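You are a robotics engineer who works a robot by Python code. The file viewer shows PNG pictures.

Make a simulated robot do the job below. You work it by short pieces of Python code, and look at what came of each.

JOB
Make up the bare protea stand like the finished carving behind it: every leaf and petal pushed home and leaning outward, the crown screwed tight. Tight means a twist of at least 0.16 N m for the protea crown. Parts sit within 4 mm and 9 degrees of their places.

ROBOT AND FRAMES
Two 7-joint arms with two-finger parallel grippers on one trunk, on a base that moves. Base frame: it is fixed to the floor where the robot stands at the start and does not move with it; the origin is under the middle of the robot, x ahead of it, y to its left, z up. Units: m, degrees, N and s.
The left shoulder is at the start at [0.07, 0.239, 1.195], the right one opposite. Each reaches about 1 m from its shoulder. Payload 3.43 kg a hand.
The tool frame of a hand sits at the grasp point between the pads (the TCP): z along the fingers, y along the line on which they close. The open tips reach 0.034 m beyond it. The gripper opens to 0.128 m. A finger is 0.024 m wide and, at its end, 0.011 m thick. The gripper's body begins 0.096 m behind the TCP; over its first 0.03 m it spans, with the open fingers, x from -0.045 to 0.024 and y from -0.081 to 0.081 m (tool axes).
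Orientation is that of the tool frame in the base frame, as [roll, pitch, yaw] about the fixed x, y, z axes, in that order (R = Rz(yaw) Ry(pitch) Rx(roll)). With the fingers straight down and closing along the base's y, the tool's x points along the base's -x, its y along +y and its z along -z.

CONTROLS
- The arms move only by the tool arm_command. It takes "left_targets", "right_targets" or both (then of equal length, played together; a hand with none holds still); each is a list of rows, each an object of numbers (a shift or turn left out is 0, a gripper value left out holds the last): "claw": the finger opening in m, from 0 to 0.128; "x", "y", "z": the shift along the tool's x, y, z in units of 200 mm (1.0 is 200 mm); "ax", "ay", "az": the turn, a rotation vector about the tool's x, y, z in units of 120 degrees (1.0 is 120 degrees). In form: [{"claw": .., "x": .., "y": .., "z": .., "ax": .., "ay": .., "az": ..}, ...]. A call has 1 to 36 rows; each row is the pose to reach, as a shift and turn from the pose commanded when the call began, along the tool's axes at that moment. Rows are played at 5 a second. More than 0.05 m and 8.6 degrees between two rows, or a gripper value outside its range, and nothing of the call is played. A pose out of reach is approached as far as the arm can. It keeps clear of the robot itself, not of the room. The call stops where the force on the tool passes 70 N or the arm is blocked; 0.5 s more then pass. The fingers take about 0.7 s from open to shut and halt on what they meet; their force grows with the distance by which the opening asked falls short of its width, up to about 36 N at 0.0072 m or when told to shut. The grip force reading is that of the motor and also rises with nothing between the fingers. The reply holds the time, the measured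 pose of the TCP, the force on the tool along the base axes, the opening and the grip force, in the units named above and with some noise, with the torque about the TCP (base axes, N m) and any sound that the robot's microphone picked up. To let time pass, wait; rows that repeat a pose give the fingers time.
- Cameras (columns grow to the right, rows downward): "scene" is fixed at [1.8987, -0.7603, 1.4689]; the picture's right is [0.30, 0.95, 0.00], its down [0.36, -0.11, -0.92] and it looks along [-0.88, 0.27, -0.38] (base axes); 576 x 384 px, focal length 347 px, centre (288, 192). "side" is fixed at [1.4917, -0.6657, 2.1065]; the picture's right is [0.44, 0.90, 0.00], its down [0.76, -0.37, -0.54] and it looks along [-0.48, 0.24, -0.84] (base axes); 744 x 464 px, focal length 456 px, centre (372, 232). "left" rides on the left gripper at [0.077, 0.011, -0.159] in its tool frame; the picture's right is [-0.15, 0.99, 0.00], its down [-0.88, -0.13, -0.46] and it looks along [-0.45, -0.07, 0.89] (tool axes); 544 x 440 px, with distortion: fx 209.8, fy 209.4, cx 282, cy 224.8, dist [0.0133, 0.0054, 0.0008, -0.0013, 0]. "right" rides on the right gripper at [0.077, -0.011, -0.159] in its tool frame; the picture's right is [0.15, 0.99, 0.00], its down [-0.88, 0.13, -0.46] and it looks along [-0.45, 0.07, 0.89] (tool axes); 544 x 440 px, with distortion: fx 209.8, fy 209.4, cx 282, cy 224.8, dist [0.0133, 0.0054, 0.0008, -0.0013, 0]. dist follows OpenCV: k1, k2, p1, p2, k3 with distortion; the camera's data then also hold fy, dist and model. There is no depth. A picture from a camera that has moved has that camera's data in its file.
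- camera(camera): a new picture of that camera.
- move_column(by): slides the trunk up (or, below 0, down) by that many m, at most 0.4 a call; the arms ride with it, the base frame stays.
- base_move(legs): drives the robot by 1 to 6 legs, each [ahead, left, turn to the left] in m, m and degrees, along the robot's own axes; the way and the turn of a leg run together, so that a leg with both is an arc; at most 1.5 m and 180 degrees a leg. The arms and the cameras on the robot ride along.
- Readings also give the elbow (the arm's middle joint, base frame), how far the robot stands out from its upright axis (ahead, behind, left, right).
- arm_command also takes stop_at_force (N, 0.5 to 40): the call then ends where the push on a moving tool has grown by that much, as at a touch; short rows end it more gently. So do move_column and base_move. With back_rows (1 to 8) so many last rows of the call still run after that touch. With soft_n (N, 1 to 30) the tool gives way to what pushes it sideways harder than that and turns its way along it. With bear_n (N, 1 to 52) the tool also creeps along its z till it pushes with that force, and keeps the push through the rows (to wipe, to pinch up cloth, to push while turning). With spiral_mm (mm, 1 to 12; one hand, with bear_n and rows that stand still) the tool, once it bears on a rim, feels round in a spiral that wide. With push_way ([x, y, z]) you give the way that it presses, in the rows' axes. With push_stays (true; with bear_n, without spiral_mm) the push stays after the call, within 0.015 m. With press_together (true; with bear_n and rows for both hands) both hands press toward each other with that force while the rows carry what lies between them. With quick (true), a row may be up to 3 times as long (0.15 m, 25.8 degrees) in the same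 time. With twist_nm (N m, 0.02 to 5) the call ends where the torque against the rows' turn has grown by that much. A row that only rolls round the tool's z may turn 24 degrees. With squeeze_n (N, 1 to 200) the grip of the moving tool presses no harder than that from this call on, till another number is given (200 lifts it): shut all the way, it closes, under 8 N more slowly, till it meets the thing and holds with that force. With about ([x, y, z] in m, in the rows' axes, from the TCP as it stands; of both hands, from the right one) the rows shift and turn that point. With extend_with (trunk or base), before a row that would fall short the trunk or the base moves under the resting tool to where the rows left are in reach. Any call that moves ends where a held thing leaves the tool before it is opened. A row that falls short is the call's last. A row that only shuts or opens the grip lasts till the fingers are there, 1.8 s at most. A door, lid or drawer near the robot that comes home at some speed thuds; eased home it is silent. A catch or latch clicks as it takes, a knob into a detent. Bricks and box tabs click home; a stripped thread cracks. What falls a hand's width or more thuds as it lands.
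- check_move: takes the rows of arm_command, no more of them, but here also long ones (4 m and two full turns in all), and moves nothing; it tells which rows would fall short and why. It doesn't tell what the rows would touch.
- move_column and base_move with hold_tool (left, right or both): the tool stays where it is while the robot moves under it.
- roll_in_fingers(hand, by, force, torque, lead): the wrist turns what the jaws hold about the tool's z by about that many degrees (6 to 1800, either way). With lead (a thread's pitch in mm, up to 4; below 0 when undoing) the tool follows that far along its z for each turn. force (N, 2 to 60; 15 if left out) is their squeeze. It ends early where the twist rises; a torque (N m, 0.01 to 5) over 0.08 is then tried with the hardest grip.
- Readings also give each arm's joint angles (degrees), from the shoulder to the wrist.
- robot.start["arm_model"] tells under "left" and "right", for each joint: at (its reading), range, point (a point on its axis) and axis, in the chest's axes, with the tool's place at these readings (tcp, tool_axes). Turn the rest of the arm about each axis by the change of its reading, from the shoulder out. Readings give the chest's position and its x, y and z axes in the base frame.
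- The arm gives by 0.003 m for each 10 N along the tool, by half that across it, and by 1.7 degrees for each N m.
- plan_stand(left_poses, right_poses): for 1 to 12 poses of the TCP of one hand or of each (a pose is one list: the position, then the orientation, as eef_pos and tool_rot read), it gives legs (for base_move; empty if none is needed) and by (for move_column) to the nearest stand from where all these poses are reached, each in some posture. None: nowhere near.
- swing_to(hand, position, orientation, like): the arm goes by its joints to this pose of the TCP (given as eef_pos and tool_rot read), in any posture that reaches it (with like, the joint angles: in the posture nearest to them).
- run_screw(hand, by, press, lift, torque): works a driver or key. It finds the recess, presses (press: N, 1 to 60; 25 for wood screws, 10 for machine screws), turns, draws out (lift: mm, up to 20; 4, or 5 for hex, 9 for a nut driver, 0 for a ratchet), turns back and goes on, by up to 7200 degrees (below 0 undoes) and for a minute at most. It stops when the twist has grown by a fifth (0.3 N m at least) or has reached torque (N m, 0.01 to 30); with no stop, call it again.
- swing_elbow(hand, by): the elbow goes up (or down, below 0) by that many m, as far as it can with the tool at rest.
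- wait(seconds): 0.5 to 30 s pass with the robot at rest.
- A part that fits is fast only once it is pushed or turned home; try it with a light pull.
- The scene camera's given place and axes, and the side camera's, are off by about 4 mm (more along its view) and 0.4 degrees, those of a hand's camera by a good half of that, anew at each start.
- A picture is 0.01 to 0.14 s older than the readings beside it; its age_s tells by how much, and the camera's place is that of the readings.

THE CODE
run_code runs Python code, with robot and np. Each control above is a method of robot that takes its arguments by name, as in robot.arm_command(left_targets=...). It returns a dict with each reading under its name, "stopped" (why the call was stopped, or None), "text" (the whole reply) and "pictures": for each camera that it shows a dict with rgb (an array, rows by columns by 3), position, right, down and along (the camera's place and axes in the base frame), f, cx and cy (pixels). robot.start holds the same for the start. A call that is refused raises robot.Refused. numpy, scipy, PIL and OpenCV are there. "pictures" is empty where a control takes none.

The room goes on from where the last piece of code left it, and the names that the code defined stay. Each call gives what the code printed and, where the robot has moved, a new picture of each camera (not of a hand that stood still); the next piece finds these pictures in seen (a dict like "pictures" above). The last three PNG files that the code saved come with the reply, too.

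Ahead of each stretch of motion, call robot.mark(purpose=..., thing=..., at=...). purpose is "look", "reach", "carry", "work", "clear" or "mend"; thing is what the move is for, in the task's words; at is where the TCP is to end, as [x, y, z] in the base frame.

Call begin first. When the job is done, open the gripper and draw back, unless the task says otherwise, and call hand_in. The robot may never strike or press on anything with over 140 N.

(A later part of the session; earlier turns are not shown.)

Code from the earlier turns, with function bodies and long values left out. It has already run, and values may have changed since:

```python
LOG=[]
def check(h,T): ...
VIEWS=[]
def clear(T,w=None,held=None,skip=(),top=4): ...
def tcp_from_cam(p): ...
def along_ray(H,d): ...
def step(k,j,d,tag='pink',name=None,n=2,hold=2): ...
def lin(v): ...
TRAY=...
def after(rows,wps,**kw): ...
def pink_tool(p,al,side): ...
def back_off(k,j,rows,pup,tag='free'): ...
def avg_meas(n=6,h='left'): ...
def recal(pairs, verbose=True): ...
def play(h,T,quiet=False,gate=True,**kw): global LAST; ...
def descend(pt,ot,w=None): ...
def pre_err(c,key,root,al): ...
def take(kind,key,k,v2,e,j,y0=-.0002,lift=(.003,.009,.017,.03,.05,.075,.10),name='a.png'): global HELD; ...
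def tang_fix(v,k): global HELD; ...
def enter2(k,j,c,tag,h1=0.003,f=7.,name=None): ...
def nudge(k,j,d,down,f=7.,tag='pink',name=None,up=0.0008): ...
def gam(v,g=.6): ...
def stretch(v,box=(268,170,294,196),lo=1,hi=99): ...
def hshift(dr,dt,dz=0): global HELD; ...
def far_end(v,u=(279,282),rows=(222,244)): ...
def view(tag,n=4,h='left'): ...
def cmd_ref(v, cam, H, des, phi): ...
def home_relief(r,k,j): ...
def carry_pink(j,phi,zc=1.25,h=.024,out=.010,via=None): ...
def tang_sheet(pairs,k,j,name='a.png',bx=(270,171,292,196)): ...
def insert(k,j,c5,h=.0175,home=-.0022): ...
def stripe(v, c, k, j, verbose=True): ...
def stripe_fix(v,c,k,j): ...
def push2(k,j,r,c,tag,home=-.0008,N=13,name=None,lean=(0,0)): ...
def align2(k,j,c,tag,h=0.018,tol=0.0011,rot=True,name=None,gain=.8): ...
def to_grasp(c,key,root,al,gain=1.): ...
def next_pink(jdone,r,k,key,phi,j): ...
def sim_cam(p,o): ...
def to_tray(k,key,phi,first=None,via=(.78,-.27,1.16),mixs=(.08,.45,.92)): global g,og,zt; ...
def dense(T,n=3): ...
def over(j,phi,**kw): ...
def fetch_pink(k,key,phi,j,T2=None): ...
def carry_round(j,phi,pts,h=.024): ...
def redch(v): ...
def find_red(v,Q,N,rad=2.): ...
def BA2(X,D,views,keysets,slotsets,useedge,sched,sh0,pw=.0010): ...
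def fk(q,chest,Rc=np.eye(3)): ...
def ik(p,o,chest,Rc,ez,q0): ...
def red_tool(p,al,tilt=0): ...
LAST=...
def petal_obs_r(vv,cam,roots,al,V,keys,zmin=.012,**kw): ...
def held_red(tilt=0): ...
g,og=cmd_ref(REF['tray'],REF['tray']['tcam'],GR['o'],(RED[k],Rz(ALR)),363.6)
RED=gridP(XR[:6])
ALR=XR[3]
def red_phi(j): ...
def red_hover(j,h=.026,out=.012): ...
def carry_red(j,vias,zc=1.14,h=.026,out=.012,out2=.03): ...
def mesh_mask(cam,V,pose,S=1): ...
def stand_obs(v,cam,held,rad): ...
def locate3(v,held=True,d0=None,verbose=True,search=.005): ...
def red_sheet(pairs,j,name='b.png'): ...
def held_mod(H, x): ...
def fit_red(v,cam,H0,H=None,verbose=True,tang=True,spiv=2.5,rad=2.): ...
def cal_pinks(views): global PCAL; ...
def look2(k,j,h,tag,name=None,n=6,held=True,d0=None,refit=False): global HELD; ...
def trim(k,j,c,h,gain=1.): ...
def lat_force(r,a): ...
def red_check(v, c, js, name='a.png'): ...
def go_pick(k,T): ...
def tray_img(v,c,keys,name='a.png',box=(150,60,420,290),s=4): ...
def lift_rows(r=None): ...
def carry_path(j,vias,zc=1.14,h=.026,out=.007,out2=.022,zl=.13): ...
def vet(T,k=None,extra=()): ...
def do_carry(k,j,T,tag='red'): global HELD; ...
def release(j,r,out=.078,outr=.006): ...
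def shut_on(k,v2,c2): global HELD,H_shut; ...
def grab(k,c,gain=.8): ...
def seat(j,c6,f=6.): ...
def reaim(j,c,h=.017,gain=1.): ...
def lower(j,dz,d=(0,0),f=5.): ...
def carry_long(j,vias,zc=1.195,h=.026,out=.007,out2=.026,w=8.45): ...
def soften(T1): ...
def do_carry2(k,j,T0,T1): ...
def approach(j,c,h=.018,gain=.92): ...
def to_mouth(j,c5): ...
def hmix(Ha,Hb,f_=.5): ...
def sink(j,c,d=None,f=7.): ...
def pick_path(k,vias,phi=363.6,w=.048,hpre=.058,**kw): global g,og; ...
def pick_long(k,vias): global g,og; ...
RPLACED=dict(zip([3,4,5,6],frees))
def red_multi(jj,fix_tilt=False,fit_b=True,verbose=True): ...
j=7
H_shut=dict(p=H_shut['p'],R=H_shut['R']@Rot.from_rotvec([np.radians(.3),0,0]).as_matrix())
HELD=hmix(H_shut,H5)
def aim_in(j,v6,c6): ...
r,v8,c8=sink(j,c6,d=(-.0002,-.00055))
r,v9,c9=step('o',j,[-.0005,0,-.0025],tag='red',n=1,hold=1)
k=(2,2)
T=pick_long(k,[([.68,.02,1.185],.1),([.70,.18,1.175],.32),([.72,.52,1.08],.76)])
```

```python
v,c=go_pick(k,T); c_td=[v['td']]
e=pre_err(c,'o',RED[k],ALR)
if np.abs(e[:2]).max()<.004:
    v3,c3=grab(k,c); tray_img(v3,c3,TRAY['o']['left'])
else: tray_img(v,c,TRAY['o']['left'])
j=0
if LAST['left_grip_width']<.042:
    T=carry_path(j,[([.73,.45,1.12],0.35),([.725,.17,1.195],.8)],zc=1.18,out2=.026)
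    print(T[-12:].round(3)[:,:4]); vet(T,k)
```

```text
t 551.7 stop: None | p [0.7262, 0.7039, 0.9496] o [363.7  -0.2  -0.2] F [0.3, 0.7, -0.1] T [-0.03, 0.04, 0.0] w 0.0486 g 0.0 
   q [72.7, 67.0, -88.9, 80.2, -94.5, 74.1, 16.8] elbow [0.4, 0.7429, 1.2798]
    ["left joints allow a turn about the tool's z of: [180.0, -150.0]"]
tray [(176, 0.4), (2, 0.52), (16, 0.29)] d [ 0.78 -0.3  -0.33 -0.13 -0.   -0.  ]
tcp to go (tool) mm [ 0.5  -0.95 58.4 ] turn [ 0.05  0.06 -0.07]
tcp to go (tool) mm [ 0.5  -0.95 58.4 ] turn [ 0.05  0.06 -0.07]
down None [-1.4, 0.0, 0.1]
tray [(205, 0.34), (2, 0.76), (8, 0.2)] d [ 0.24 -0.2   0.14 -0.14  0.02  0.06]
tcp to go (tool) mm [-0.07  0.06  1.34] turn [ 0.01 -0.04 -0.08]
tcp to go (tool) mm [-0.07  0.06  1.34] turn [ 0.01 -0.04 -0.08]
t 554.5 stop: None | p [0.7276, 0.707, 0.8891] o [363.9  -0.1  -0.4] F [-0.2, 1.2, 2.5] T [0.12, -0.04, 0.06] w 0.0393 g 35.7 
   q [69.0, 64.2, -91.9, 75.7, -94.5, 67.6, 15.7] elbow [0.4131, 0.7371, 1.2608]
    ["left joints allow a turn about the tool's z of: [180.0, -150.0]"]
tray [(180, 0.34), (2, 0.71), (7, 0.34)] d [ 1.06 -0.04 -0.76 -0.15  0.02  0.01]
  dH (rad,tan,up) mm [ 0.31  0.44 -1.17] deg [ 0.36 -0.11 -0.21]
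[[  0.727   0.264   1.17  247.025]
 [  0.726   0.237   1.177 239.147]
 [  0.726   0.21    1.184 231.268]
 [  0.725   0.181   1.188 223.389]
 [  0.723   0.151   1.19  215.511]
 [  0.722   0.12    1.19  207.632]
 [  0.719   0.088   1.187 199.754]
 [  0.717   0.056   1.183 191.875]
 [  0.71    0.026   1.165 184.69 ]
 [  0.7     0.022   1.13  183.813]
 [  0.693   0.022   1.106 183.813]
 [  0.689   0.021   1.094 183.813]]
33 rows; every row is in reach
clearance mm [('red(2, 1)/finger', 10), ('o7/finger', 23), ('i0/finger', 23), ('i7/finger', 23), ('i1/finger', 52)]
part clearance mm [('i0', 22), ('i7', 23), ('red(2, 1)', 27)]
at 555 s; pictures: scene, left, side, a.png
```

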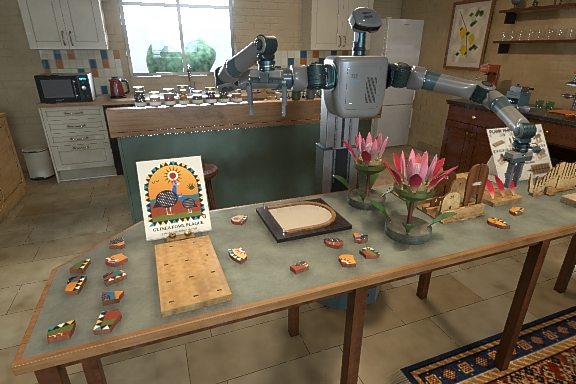

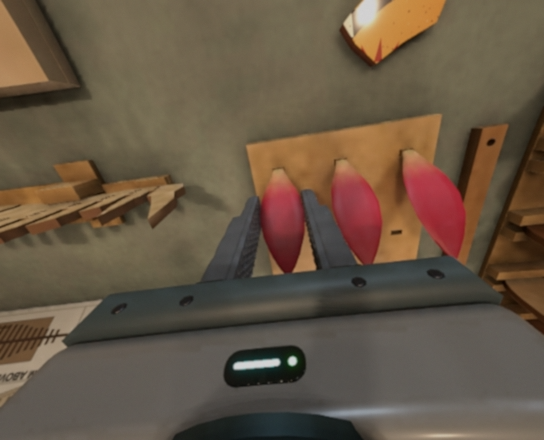

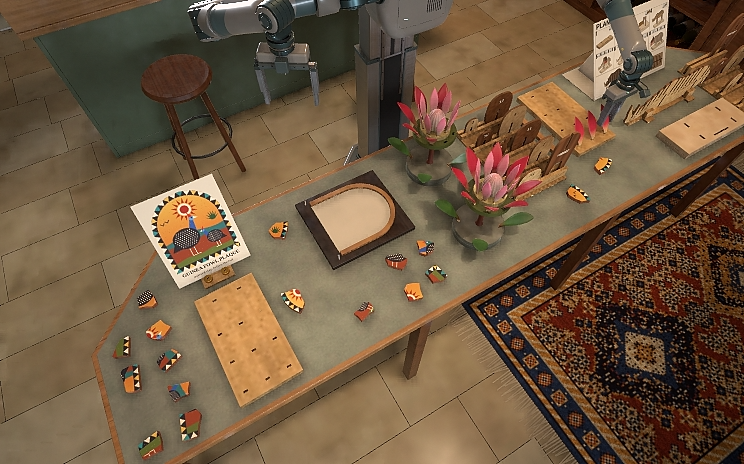

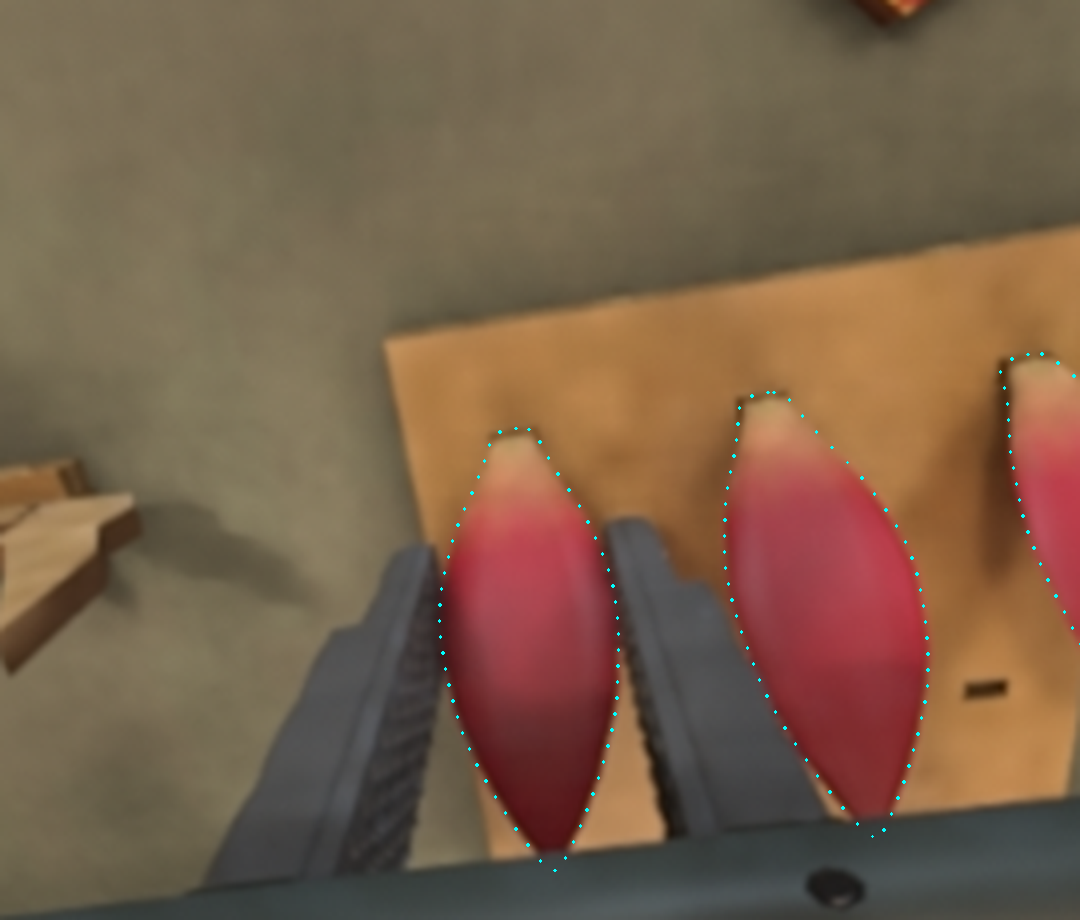

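```python
T=soften(T)
v5,c5=do_carry(k,j,T)
```

```text
t 561.8 stop: None | p [0.6906, 0.0232, 1.095] o [184.   -0.2  -0.3] F [0.1, 0.1, -0.4] T [-0.03, 0.0, -0.02] w 0.0393 g 36.2 
   q [87.5, 3.9, -87.7, 93.5, -92.4, 91.8, -87.3] elbow [0.647, 0.3631, 1.3201]
    ["left joints allow a turn about the tool's z of: [80.0, -260.0]"]
stand: slot pts 15 med 0.06 pink pts 122 med 0.24 b [-0.23  0.32] d [ 0.41 -0.59 -0.28  0.01 -0.4  -0.04]
  red 56 med 0.22 tang 5 [-0.   0.1  0.1  0.1 -0.1] x [ 0.43 -0.03  0.18 -0.2   0.17  0.14] tip moved [ 0.24 -0.32  0.27]
  dH (rad,tan,up) mm [ 0.28 -0.27  0.27] deg [-0.2   0.17  0.14]
  to go (rad,tan,up) mm [-10.02  -1.85   0.08] turn [ 0.25  0.15 -0.22]
at 562 s; pictures: scene, left, side, x.png, b.png
```

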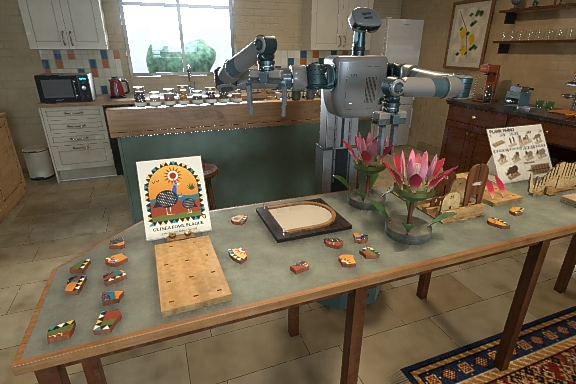

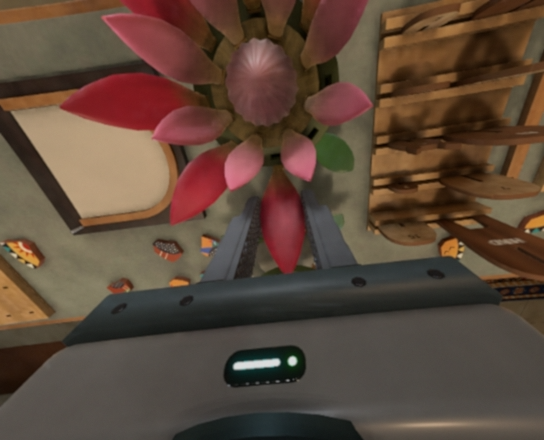

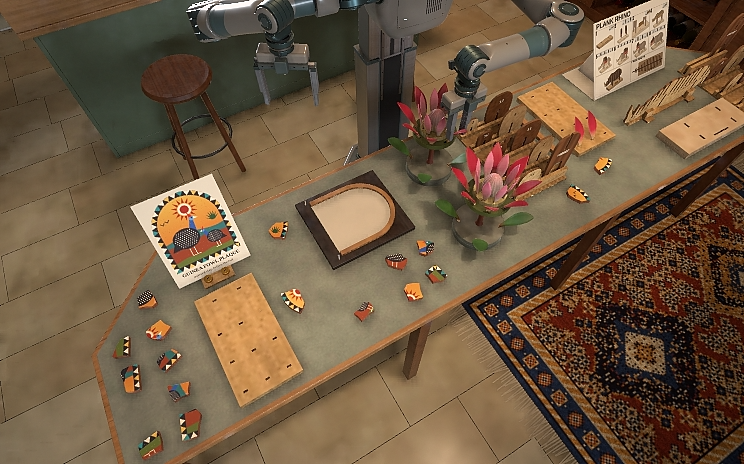

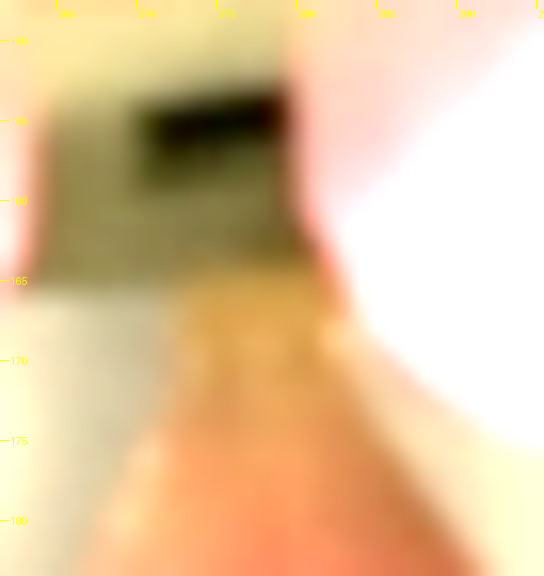

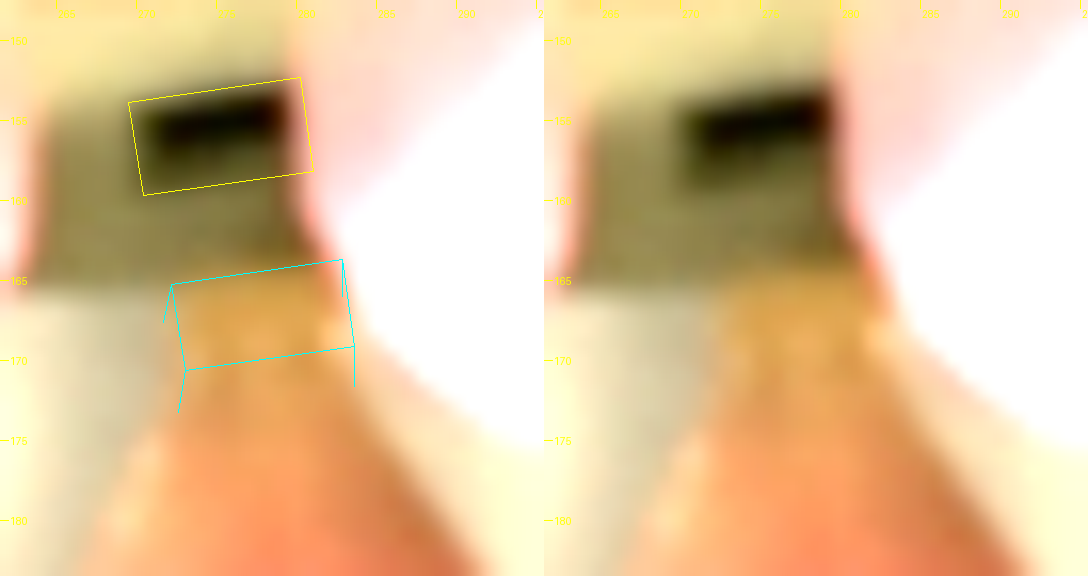

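```python
H5=HELD; HELD=hmix(H_shut,H5,.7)
approach.__defaults__=(.018,.97)
v6,c6=to_mouth(j,c5)
v6,c6=aim_in(j,v6,c6)
```

```text
F(rad,tan,up) [-0.3  0.7  0.4] T [ 0.    0.02 -0.01]
stand: slot pts 13 med 0.11 pink pts 116 med 0.27 b [-0.21  0.27] d [ 0.55  0.78  1.06  0.05 -0.33 -0.06]
  red 43 med 0.14 tang 0 [] x [ 0.12  0.14  0.01  0.16 -1.43 -0.03] tip moved [ 1.72  0.33 -0.68]
  to go (rad,tan,up) mm [0.69 0.24 0.55] turn [ 0.14  0.18 -0.2 ]
  red 39 med 0.17 tang 6 [-0.2 -0.   0.1  0.   0.   0.1] x [ 0.17  0.16  0.09  0.15 -0.07 -0.01] tip moved [0.25 0.34 0.06]
  dH (rad,tan,up) mm [ 0.04  0.5  -0.13] deg [ 0.29 -0.2  -0.11]
F(rad,tan,up) [ 0.2  0.2 -0.6] T [-0.02  0.02  0.01]
stand: slot pts 13 med 0.12 pink pts 117 med 0.28 b [-0.23  0.24] d [ 0.17 -0.06  0.74 -0.06 -0.24 -0.04]
  red 46 med 0.12 tang 0 [] x [ 0.17  0.14  0.03  0.15 -1.5  -0.03] tip moved [ 1.84  0.33 -0.69]
  to go (rad,tan,up) mm [ 0.34  0.17 -0.26] turn [ 0.1   0.11 -0.18]
  red 45 med 0.2 tang 6 [-0.1  0.   0.1  0.1  0.  -0. ] x [ 0.26  0.3   0.13  0.35  0.08 -0.11] tip moved [0.17 0.75 0.17]
  dH (rad,tan,up) mm [-0.    0.86 -0.01] deg [ 0.49 -0.04 -0.21]
at 564 s; pictures: scene, left, side, x.png, b.png
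```

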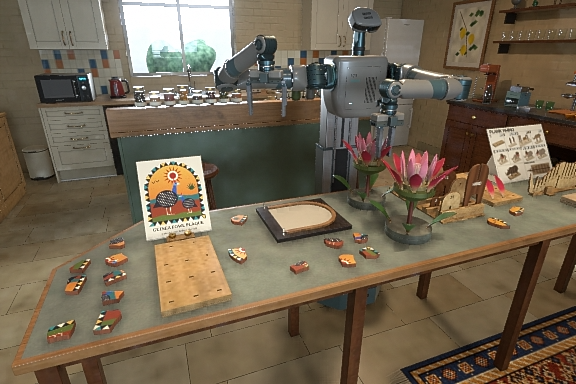

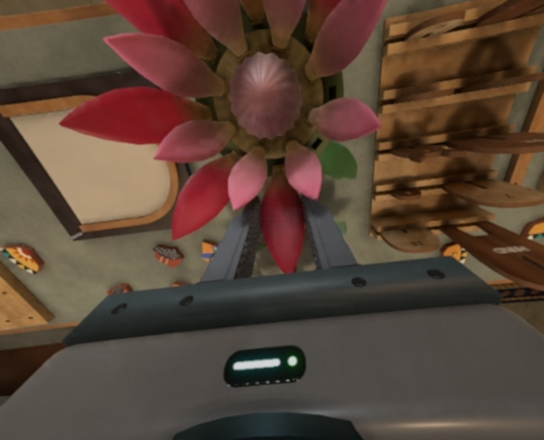

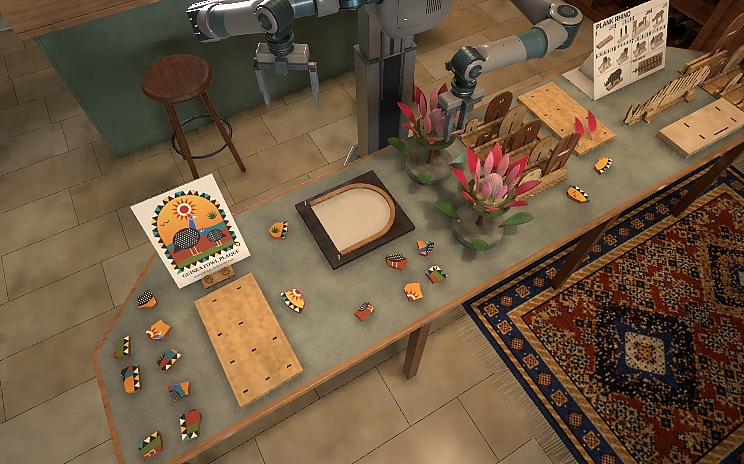

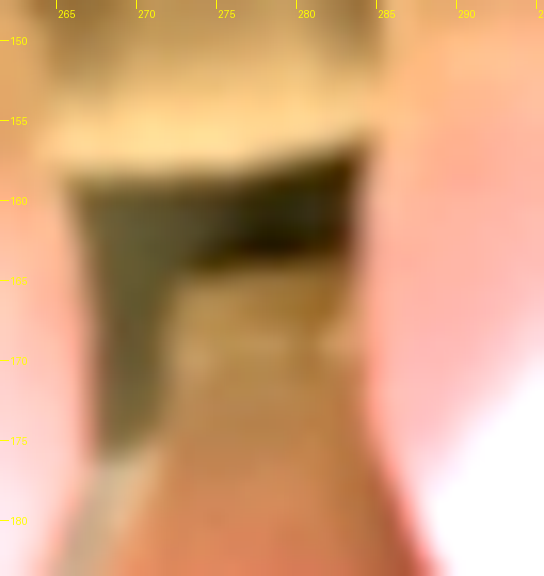

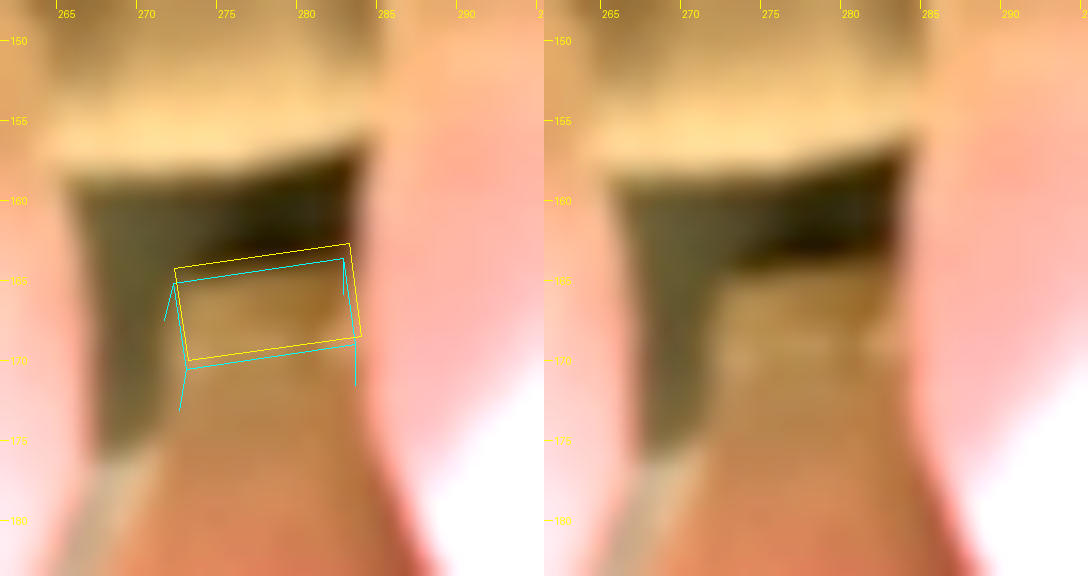

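```python
hshift(0,.4)
r,v8,c8=sink(j,c6,d=(.0002,-.0003))
```

```text
lower:  F(rad,tan,up) [-1.3 -0.   0.3] T [-0.01  0.04  0.01]
stand: slot pts 13 med 0.13 pink pts 123 med 0.29 b [-0.21  0.29] d [-0.53  0.42 -0.31 -0.01 -0.28 -0.05]
  red 39 med 0.15 tang 0 [] x [-0.04 -0.28 -0.01  0.01  0.42 -0.02] tip moved [-0.51 -0.27  0.2 ]
  to go (rad,tan,up) mm [ 0.13 -0.25 -5.55] turn [ 0.08  0.04 -0.21]
push:  w 0.0393 F(rad,tan,up) [ 4.6 -0.2 14.9] T [-0.02 -0.07 -0.03]
stand: slot pts 16 med 0.19 pink pts 121 med 0.26 b [-0.17  0.27] d [ 0.76 -0.01 -0.01  0.03 -0.26  0.01]
  red 40 med 0.2 tang 0 [] x [-0.01 -0.27  0.02 -0.03  0.42  0.03] tip moved [-0.48 -0.32  0.23]
  to go (rad,tan,up) mm [-0.52  0.09  1.91] turn [ 0.44  0.57 -0.19]
[0.6803, 0.0208, 1.067]
at 567 s; pictures: scene, left, side, x.png, b.png
```

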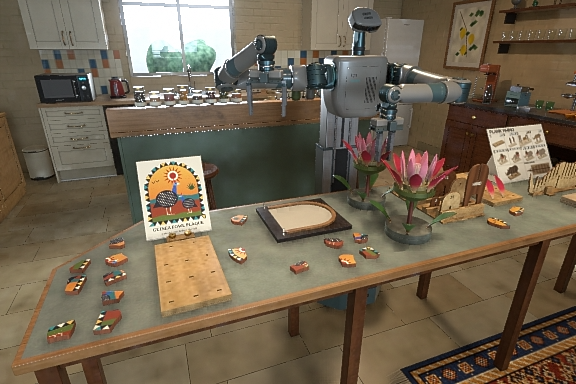

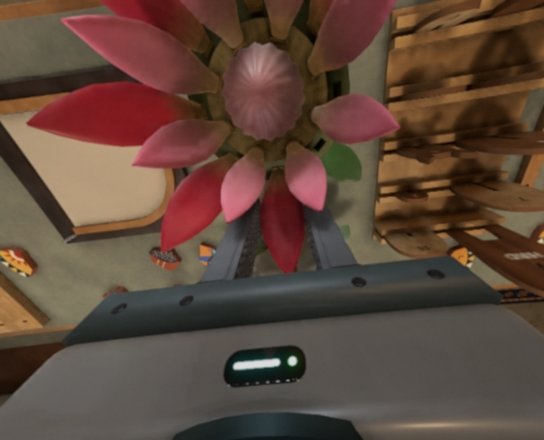

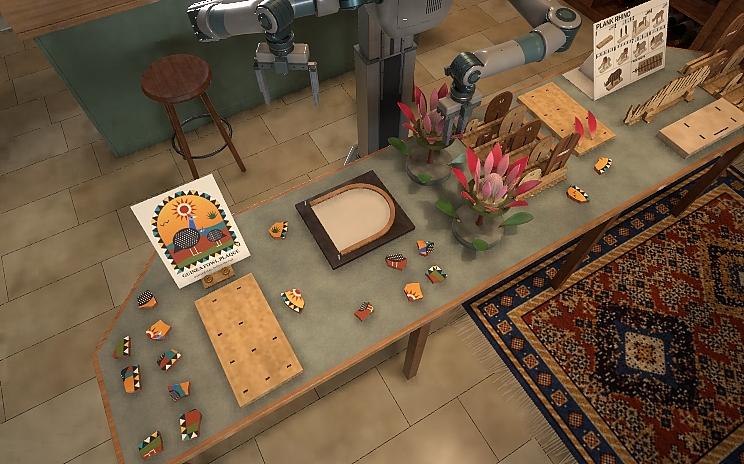

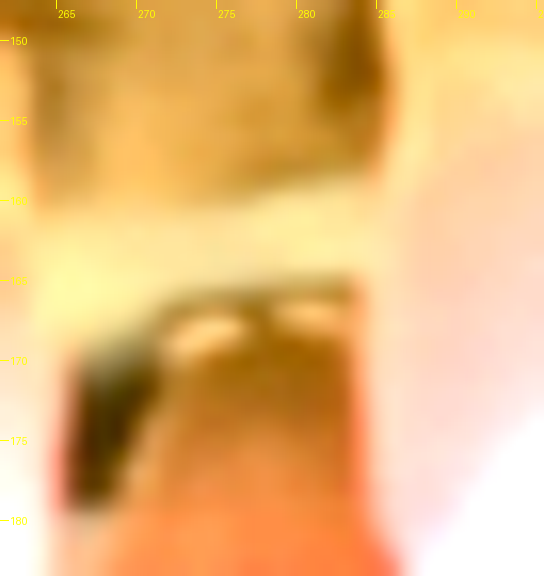

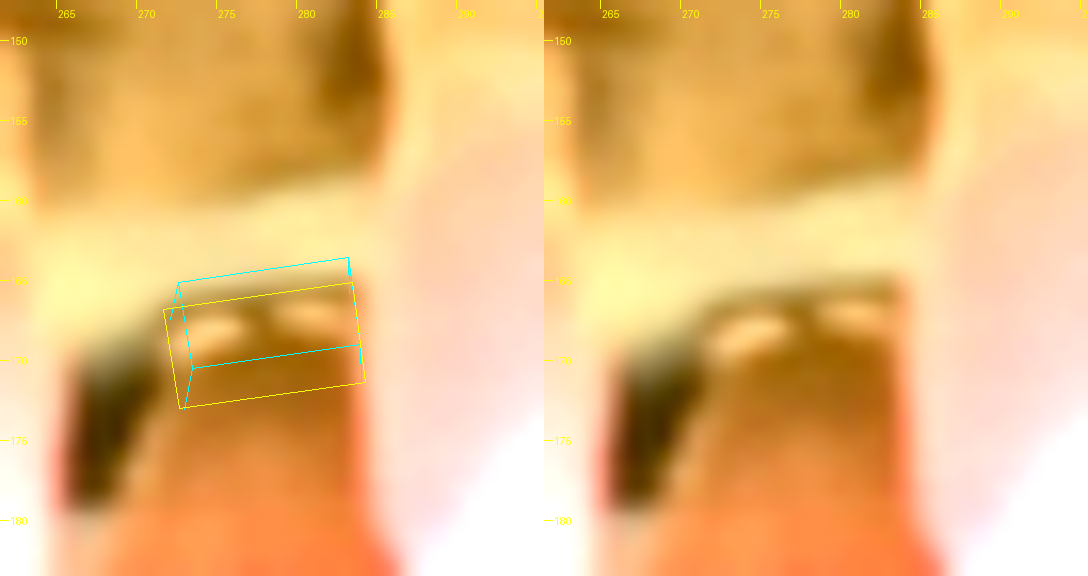

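```python
vf,cf=release(j,r,out=.085,outr=.008); RPLACED[j]=len(VIEWS)-1
red_multi(7); red_multi(0,True)
k=(2,1)
T=pick_long(k,[([.705,.11,1.17],.16),([.725,.47,1.085],.74)])
print(len(T),g.round(4),og.round(2)); print(check('left',T)); clear(dense(T),top=6,skip=(f'red{k}',))
```

```text
clearance mm [('o0/finger', 3), ('o7/finger', 9), ('i0/finger', 12)]
F(rad,tan,up) [ 0.2 -0.7  0. ] T [-0.01  0.06  0.01]
stand: slot pts 7 med 0.27 pink pts 83 med 0.19 b [-0.18  0.24] d [ 1.08  0.13 -0.24  0.11 -0.25  0.09]

 red 0 pts 61 height off home mm 0.3 tilt (side,out) deg [0.3 0. ]
 red 5 pts 23 height off home mm 0.2 tilt (side,out) deg [0.5 1.1]
 red 6 pts 73 height off home mm 1.6 tilt (side,out) deg [ 0.  -1.6]
 red 7 pts 59 height off home mm -1.0 tilt (side,out) deg [0.2 0.7]
red 7 views 7 z 1.0±0.7 side 0.2 out -0.5±0.7  dr 0.05 dt 0.06 yaw 0.2 b -0.06 cost 21.3
red 0 views 1 z 0.4±1.3 side 0.3 out -0.0±0.0  dr 0.04 dt -0.04 yaw -0.0 b -0.01 cost 8.9
25 [0.7299 0.6391 0.8883] [363.58  -0.17   0.13]
every row is in reach
clearance mm [('i0/finger', 23), ('red(2, 0)/finger', 23), ('i7/finger', 23), ('o0/finger', 34), ('o7/finger', 54), ('i1/finger', 56)]
at 570 s; pictures: scene, left, side, a.png
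```

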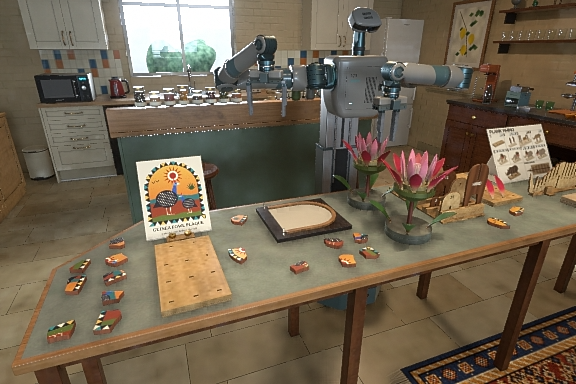

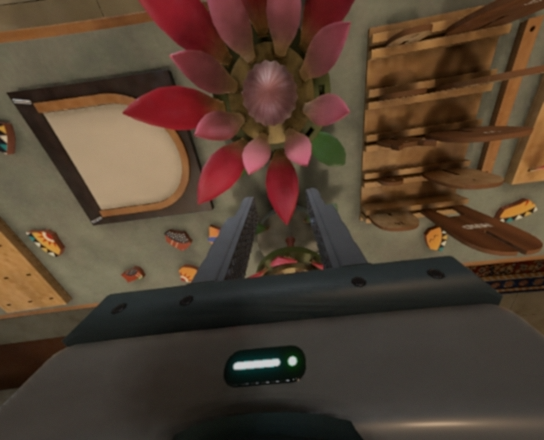

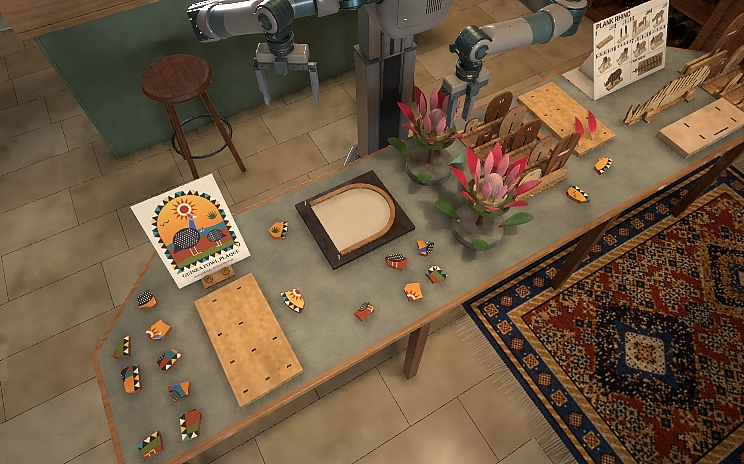

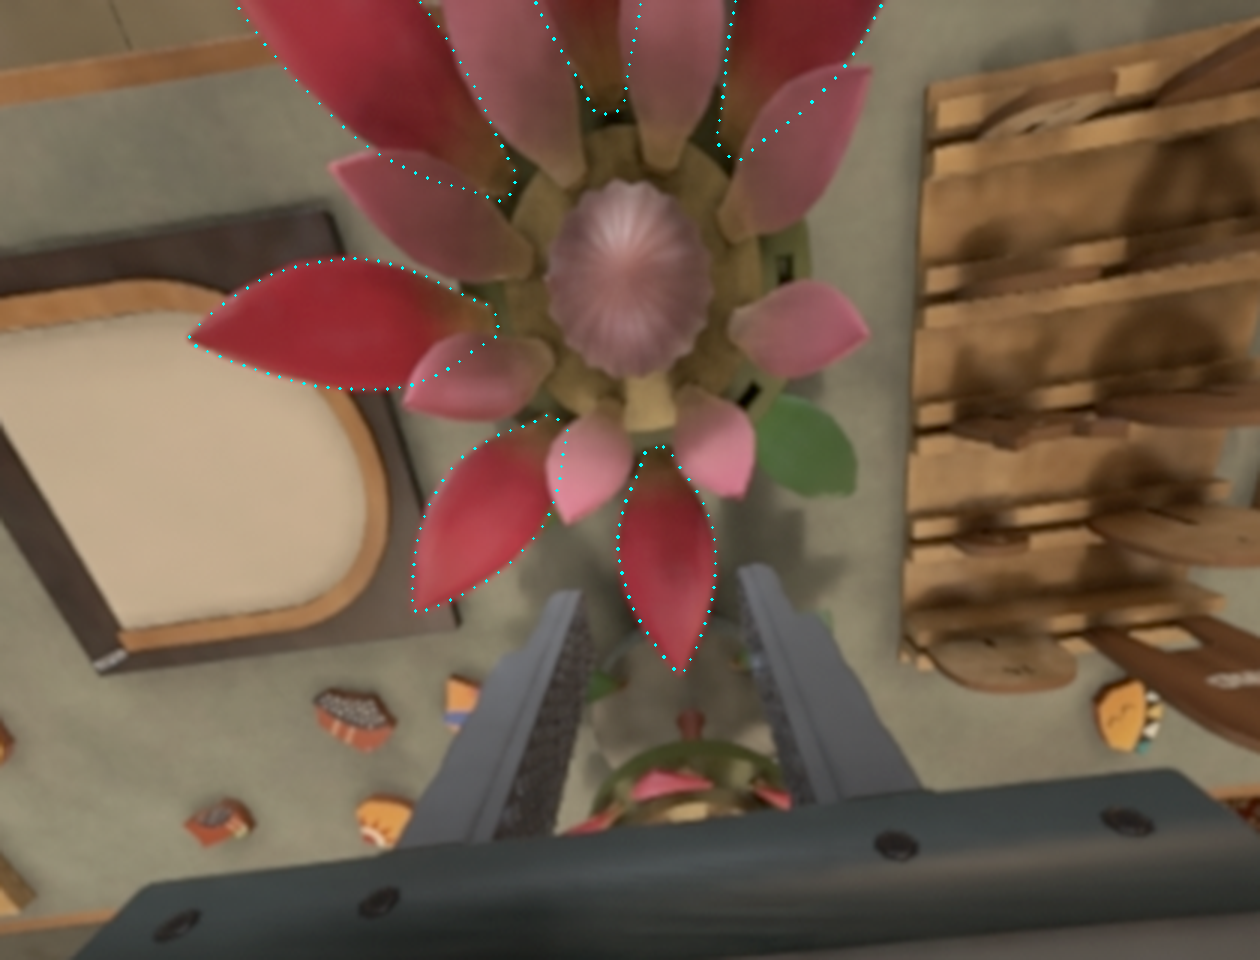

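```python
v,c=go_pick(k,T); c_td=[v['td']]
e=pre_err(c,'o',RED[k],ALR)
if np.abs(e[:2]).max()<.004:
    v3,c3=grab(k,c); tray_img(v3,c3,TRAY['o']['left'])
else: tray_img(v,c,TRAY['o']['left'])
j=1
if LAST['left_grip_width']<.042:
    T=soften(carry_path(j,[([.72,.45,1.10],0.35),([.69,.2,1.15],.88)],zc=1.145,out2=.024))
    print(T[-12:].round(3)[:,:4]); vet(T,k)
```

```text
t 575.7 stop: None | p [0.732, 0.6422, 0.949] o [363.6   0.1   0.2] F [0.0, 0.3, -0.4] T [0.01, 0.04, 0.01] w 0.0486 g 0.0 
   q [73.9, 64.5, -90.3, 86.9, -96.1, 74.7, 26.1] elbow [0.4186, 0.7384, 1.2751]
    ["left joints allow a turn about the tool's z of: [190.0, -140.0]"]
tray [(111, 0.34), (2, 0.54), (8, 0.27)] d [-0.74 -1.44  0.57 -0.02 -0.1  -0.14]
tcp to go (tool) mm [-1.1   0.68 59.22] turn [-0.24 -0.04  0.24]
tcp to go (tool) mm [-1.1   0.68 59.22] turn [-0.24 -0.04  0.24]
down None [0.5, 0.9, -0.2]
tray [(119, 0.33), (2, 0.54), (8, 0.34)] d [-1.03 -0.22 -0.12  0.04 -0.1  -0.24]
tcp to go (tool) mm [-0.52 -0.96 -0.68] turn [ 0.34 -0.13  0.34]
tcp to go (tool) mm [-0.52 -0.96 -0.68] turn [ 0.34 -0.13  0.34]
t 578.3 stop: None | p [0.7307, 0.6405, 0.8891] o [363.5  -0.1  -0.1] F [0.9, -0.3, 0.1] T [-0.07, -0.03, -0.02] w 0.0398 g 35.9 
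   q [68.4, 62.0, -91.1, 83.1, -98.2, 68.8, 25.6] elbow [0.4259, 0.7275, 1.251]
    ["left joints allow a turn about the tool's z of: [190.0, -140.0]"]
tray [(97, 0.37), (2, 0.67), (9, 0.22)] d [-1.49 -2.12 -0.23  0.08 -0.12 -0.2 ]
  dH (rad,tan,up) mm [0.07 0.19 0.46] deg [ 0.22 -0.15  0.41]
[[  0.708   0.346   1.121 286.497]
 [  0.704   0.319   1.126 278.61 ]
 [  0.701   0.292   1.132 270.723]
 [  0.698   0.264   1.137 262.836]
 [  0.694   0.237   1.143 254.949]
 [  0.69    0.207   1.147 247.062]
 [  0.684   0.169   1.148 239.175]
 [  0.675   0.127   1.146 231.687]
 [  0.664   0.1     1.126 228.1  ]
 [  0.657   0.092   1.104 228.088]
 [  0.655   0.089   1.096 228.088]
 [  0.655   0.088   1.092 228.088]]
28 rows; every row is in reach
clearance mm [('red(2, 0)/finger', 10), ('o0/finger', 22), ('i0/finger', 23), ('i1/finger', 23), ('i2/finger', 52)]
part clearance mm [('i1', 22), ('i0', 23), ('red(2, 0)', 27)]
at 578 s; pictures: scene, left, side, a.png
```

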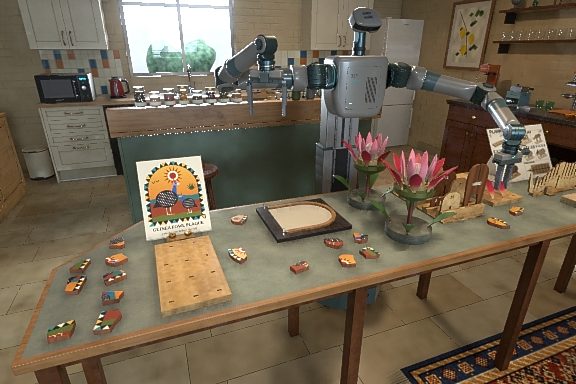

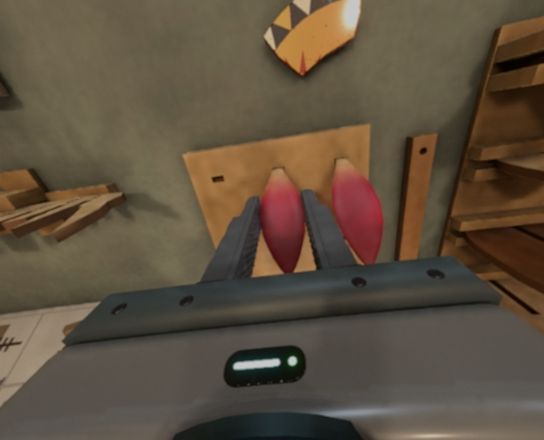

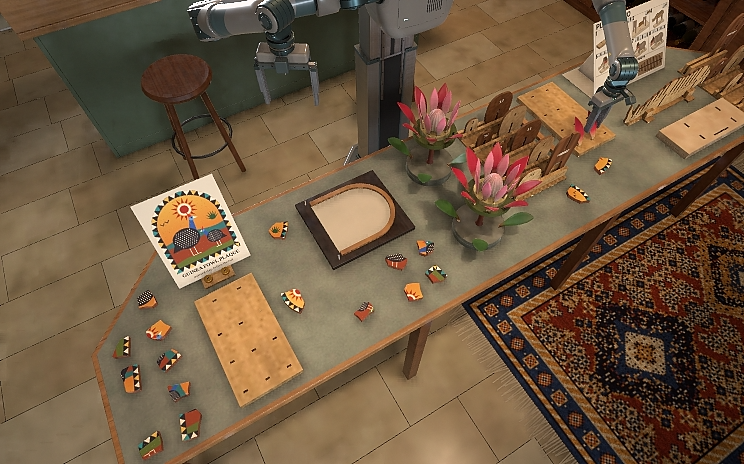

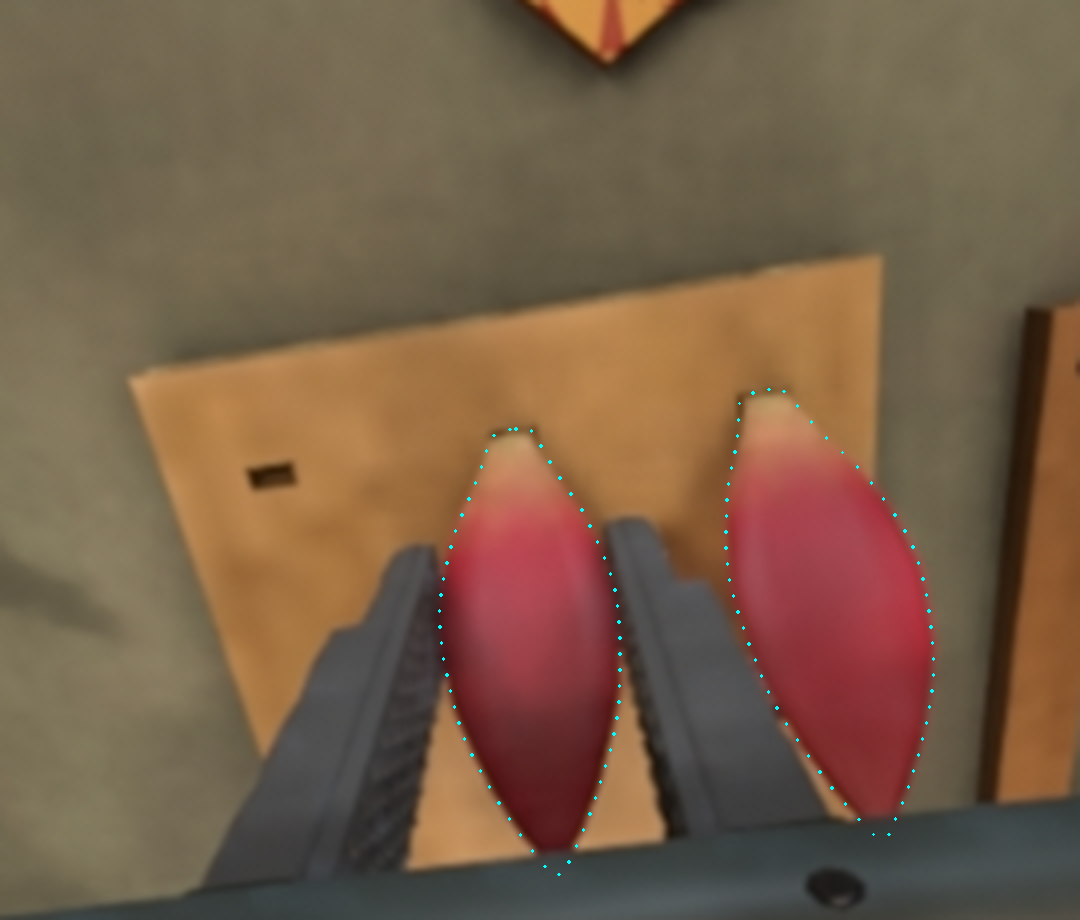

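```python
v5,c5=do_carry(k,j,T)
```

```text
t 584.8 stop: None | p [0.6547, 0.0881, 1.0923] o [228.1  -0.3  -0.5] F [0.1, -0.5, -0.5] T [0.0, 0.0, -0.01] w 0.0398 g 36.3 
   q [87.6, 13.1, -88.2, 107.8, -92.1, 91.2, -38.0] elbow [0.6407, 0.4307, 1.3203]
    ["left joints allow a turn about the tool's z of: [130.0, -210.0]"]
stand: slot pts 10 med 0.09 pink pts 106 med 0.24 b [-0.19  0.27] d [ 0.68  1.03  0.78  0.32 -0.18  0.07]
  red 46 med 0.21 tang 3 [ 0.2  0.  -0.3] x [-0.09 -0.02 -0.08 -0.21 -0.08  0.1 ] tip moved [ 0.   -0.3  -0.12]
  dH (rad,tan,up) mm [-0.02 -0.25 -0.12] deg [-0.21 -0.08  0.1 ]
  to go (rad,tan,up) mm [-7.32 -0.9   1.89] turn [ 0.38  0.07 -0.06]
at 585 s; pictures: scene, left, side, x.png, b.png
```

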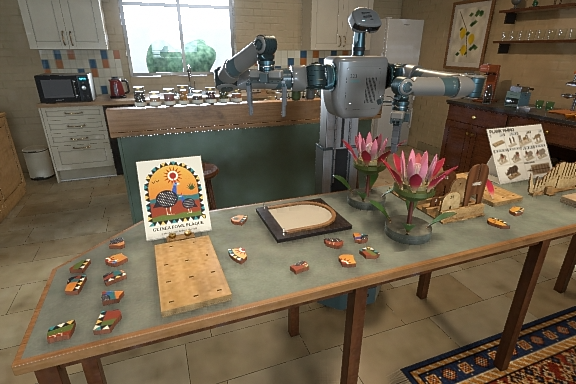

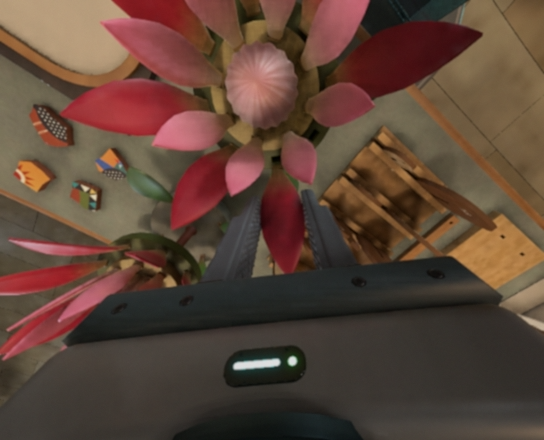

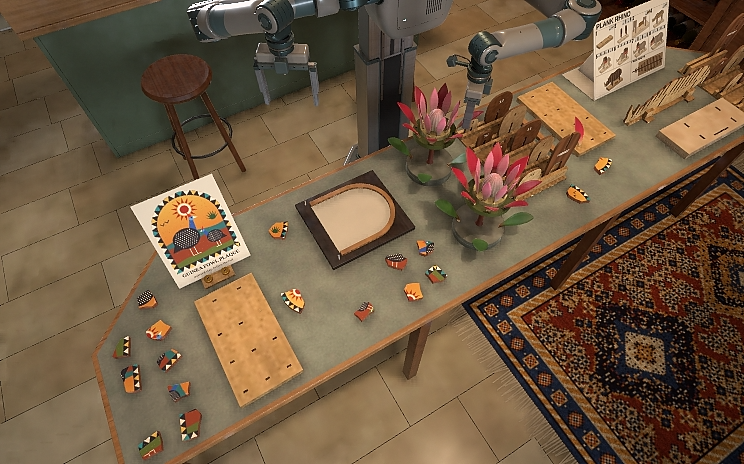

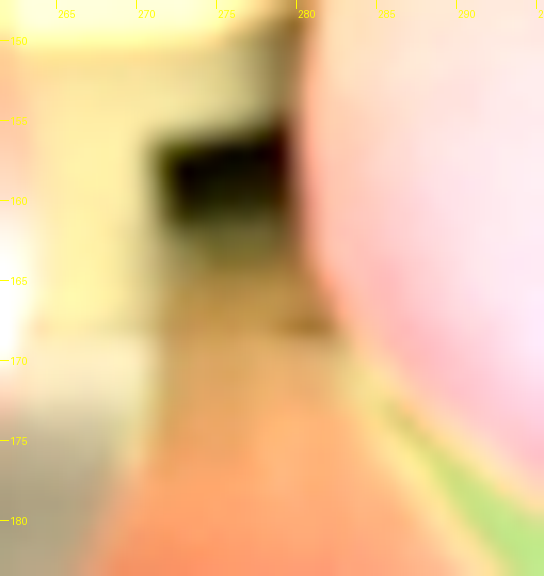

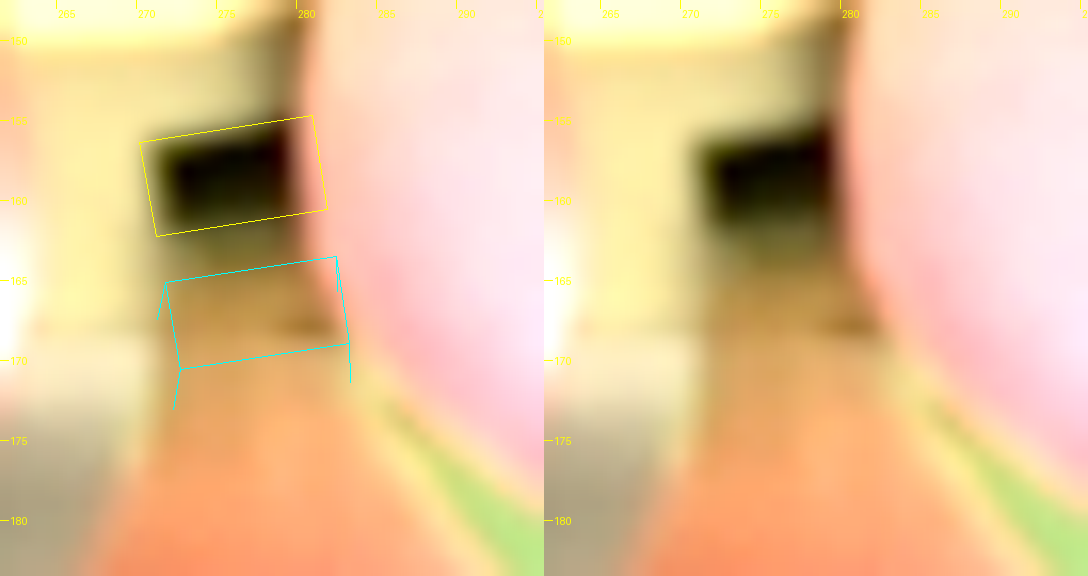

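```python
H5=HELD; HELD=hmix(H_shut,H5,.4)
v6,c6=to_mouth(j,c5)
v6,c6=aim_in(j,v6,c6)
```

```text
F(rad,tan,up) [-0.1  0.1 -0.3] T [0.03 0.01 0.  ]
stand: slot pts 7 med 0.14 pink pts 102 med 0.2 b [-0.13  0.27] d [ 0.83  0.53  0.66  0.2  -0.15  0.08]
  red 44 med 0.27 tang 0 [] x [-0.06 -0.03 -0.03 -0.1   0.08  0.03] tip moved [-0.15 -0.16  0.01]
  to go (rad,tan,up) mm [-1.25 -0.25 -1.23] turn [ 0.23 -0.02  0.05]
  red 41 med 0.26 tang 6 [ 0.  -0.  -0.  -0.1  0.   0.1] x [-0.05 -0.06 -0.02 -0.09  0.28  0.04] tip moved [-0.36 -0.18  0.12]
  dH (rad,tan,up) mm [-0.29 -0.06  0.17] deg [-0.01  0.32  0.  ]
F(rad,tan,up) [ 0.2  0.2 -0.3] T [-0.02 -0.01  0.01]
stand: slot pts 7 med 0.19 pink pts 112 med 0.28 b [-0.13  0.43] d [ 0.75  0.04 -1.3   0.14 -0.04  0.09]
  red 36 med 0.27 tang 0 [] x [-0.03  0.03 -0.06  0.07 -0.36 -0.04] tip moved [ 0.37  0.13 -0.24]
  to go (rad,tan,up) mm [-0.34 -0.05  1.58] turn [ 0.25 -0.1  -0.03]
  red 36 med 0.24 tang 6 [ 0.  -0.  -0.  -0.1 -0.   0.2] x [-0.07  0.02 -0.08 -0.02 -0.08  0.04] tip moved [ 0.02 -0.02 -0.13]
  dH (rad,tan,up) mm [ 0.01  0.09 -0.08] deg [ 0.06 -0.05 -0.  ]
at 587 s; pictures: scene, left, side, x.png, b.png
```

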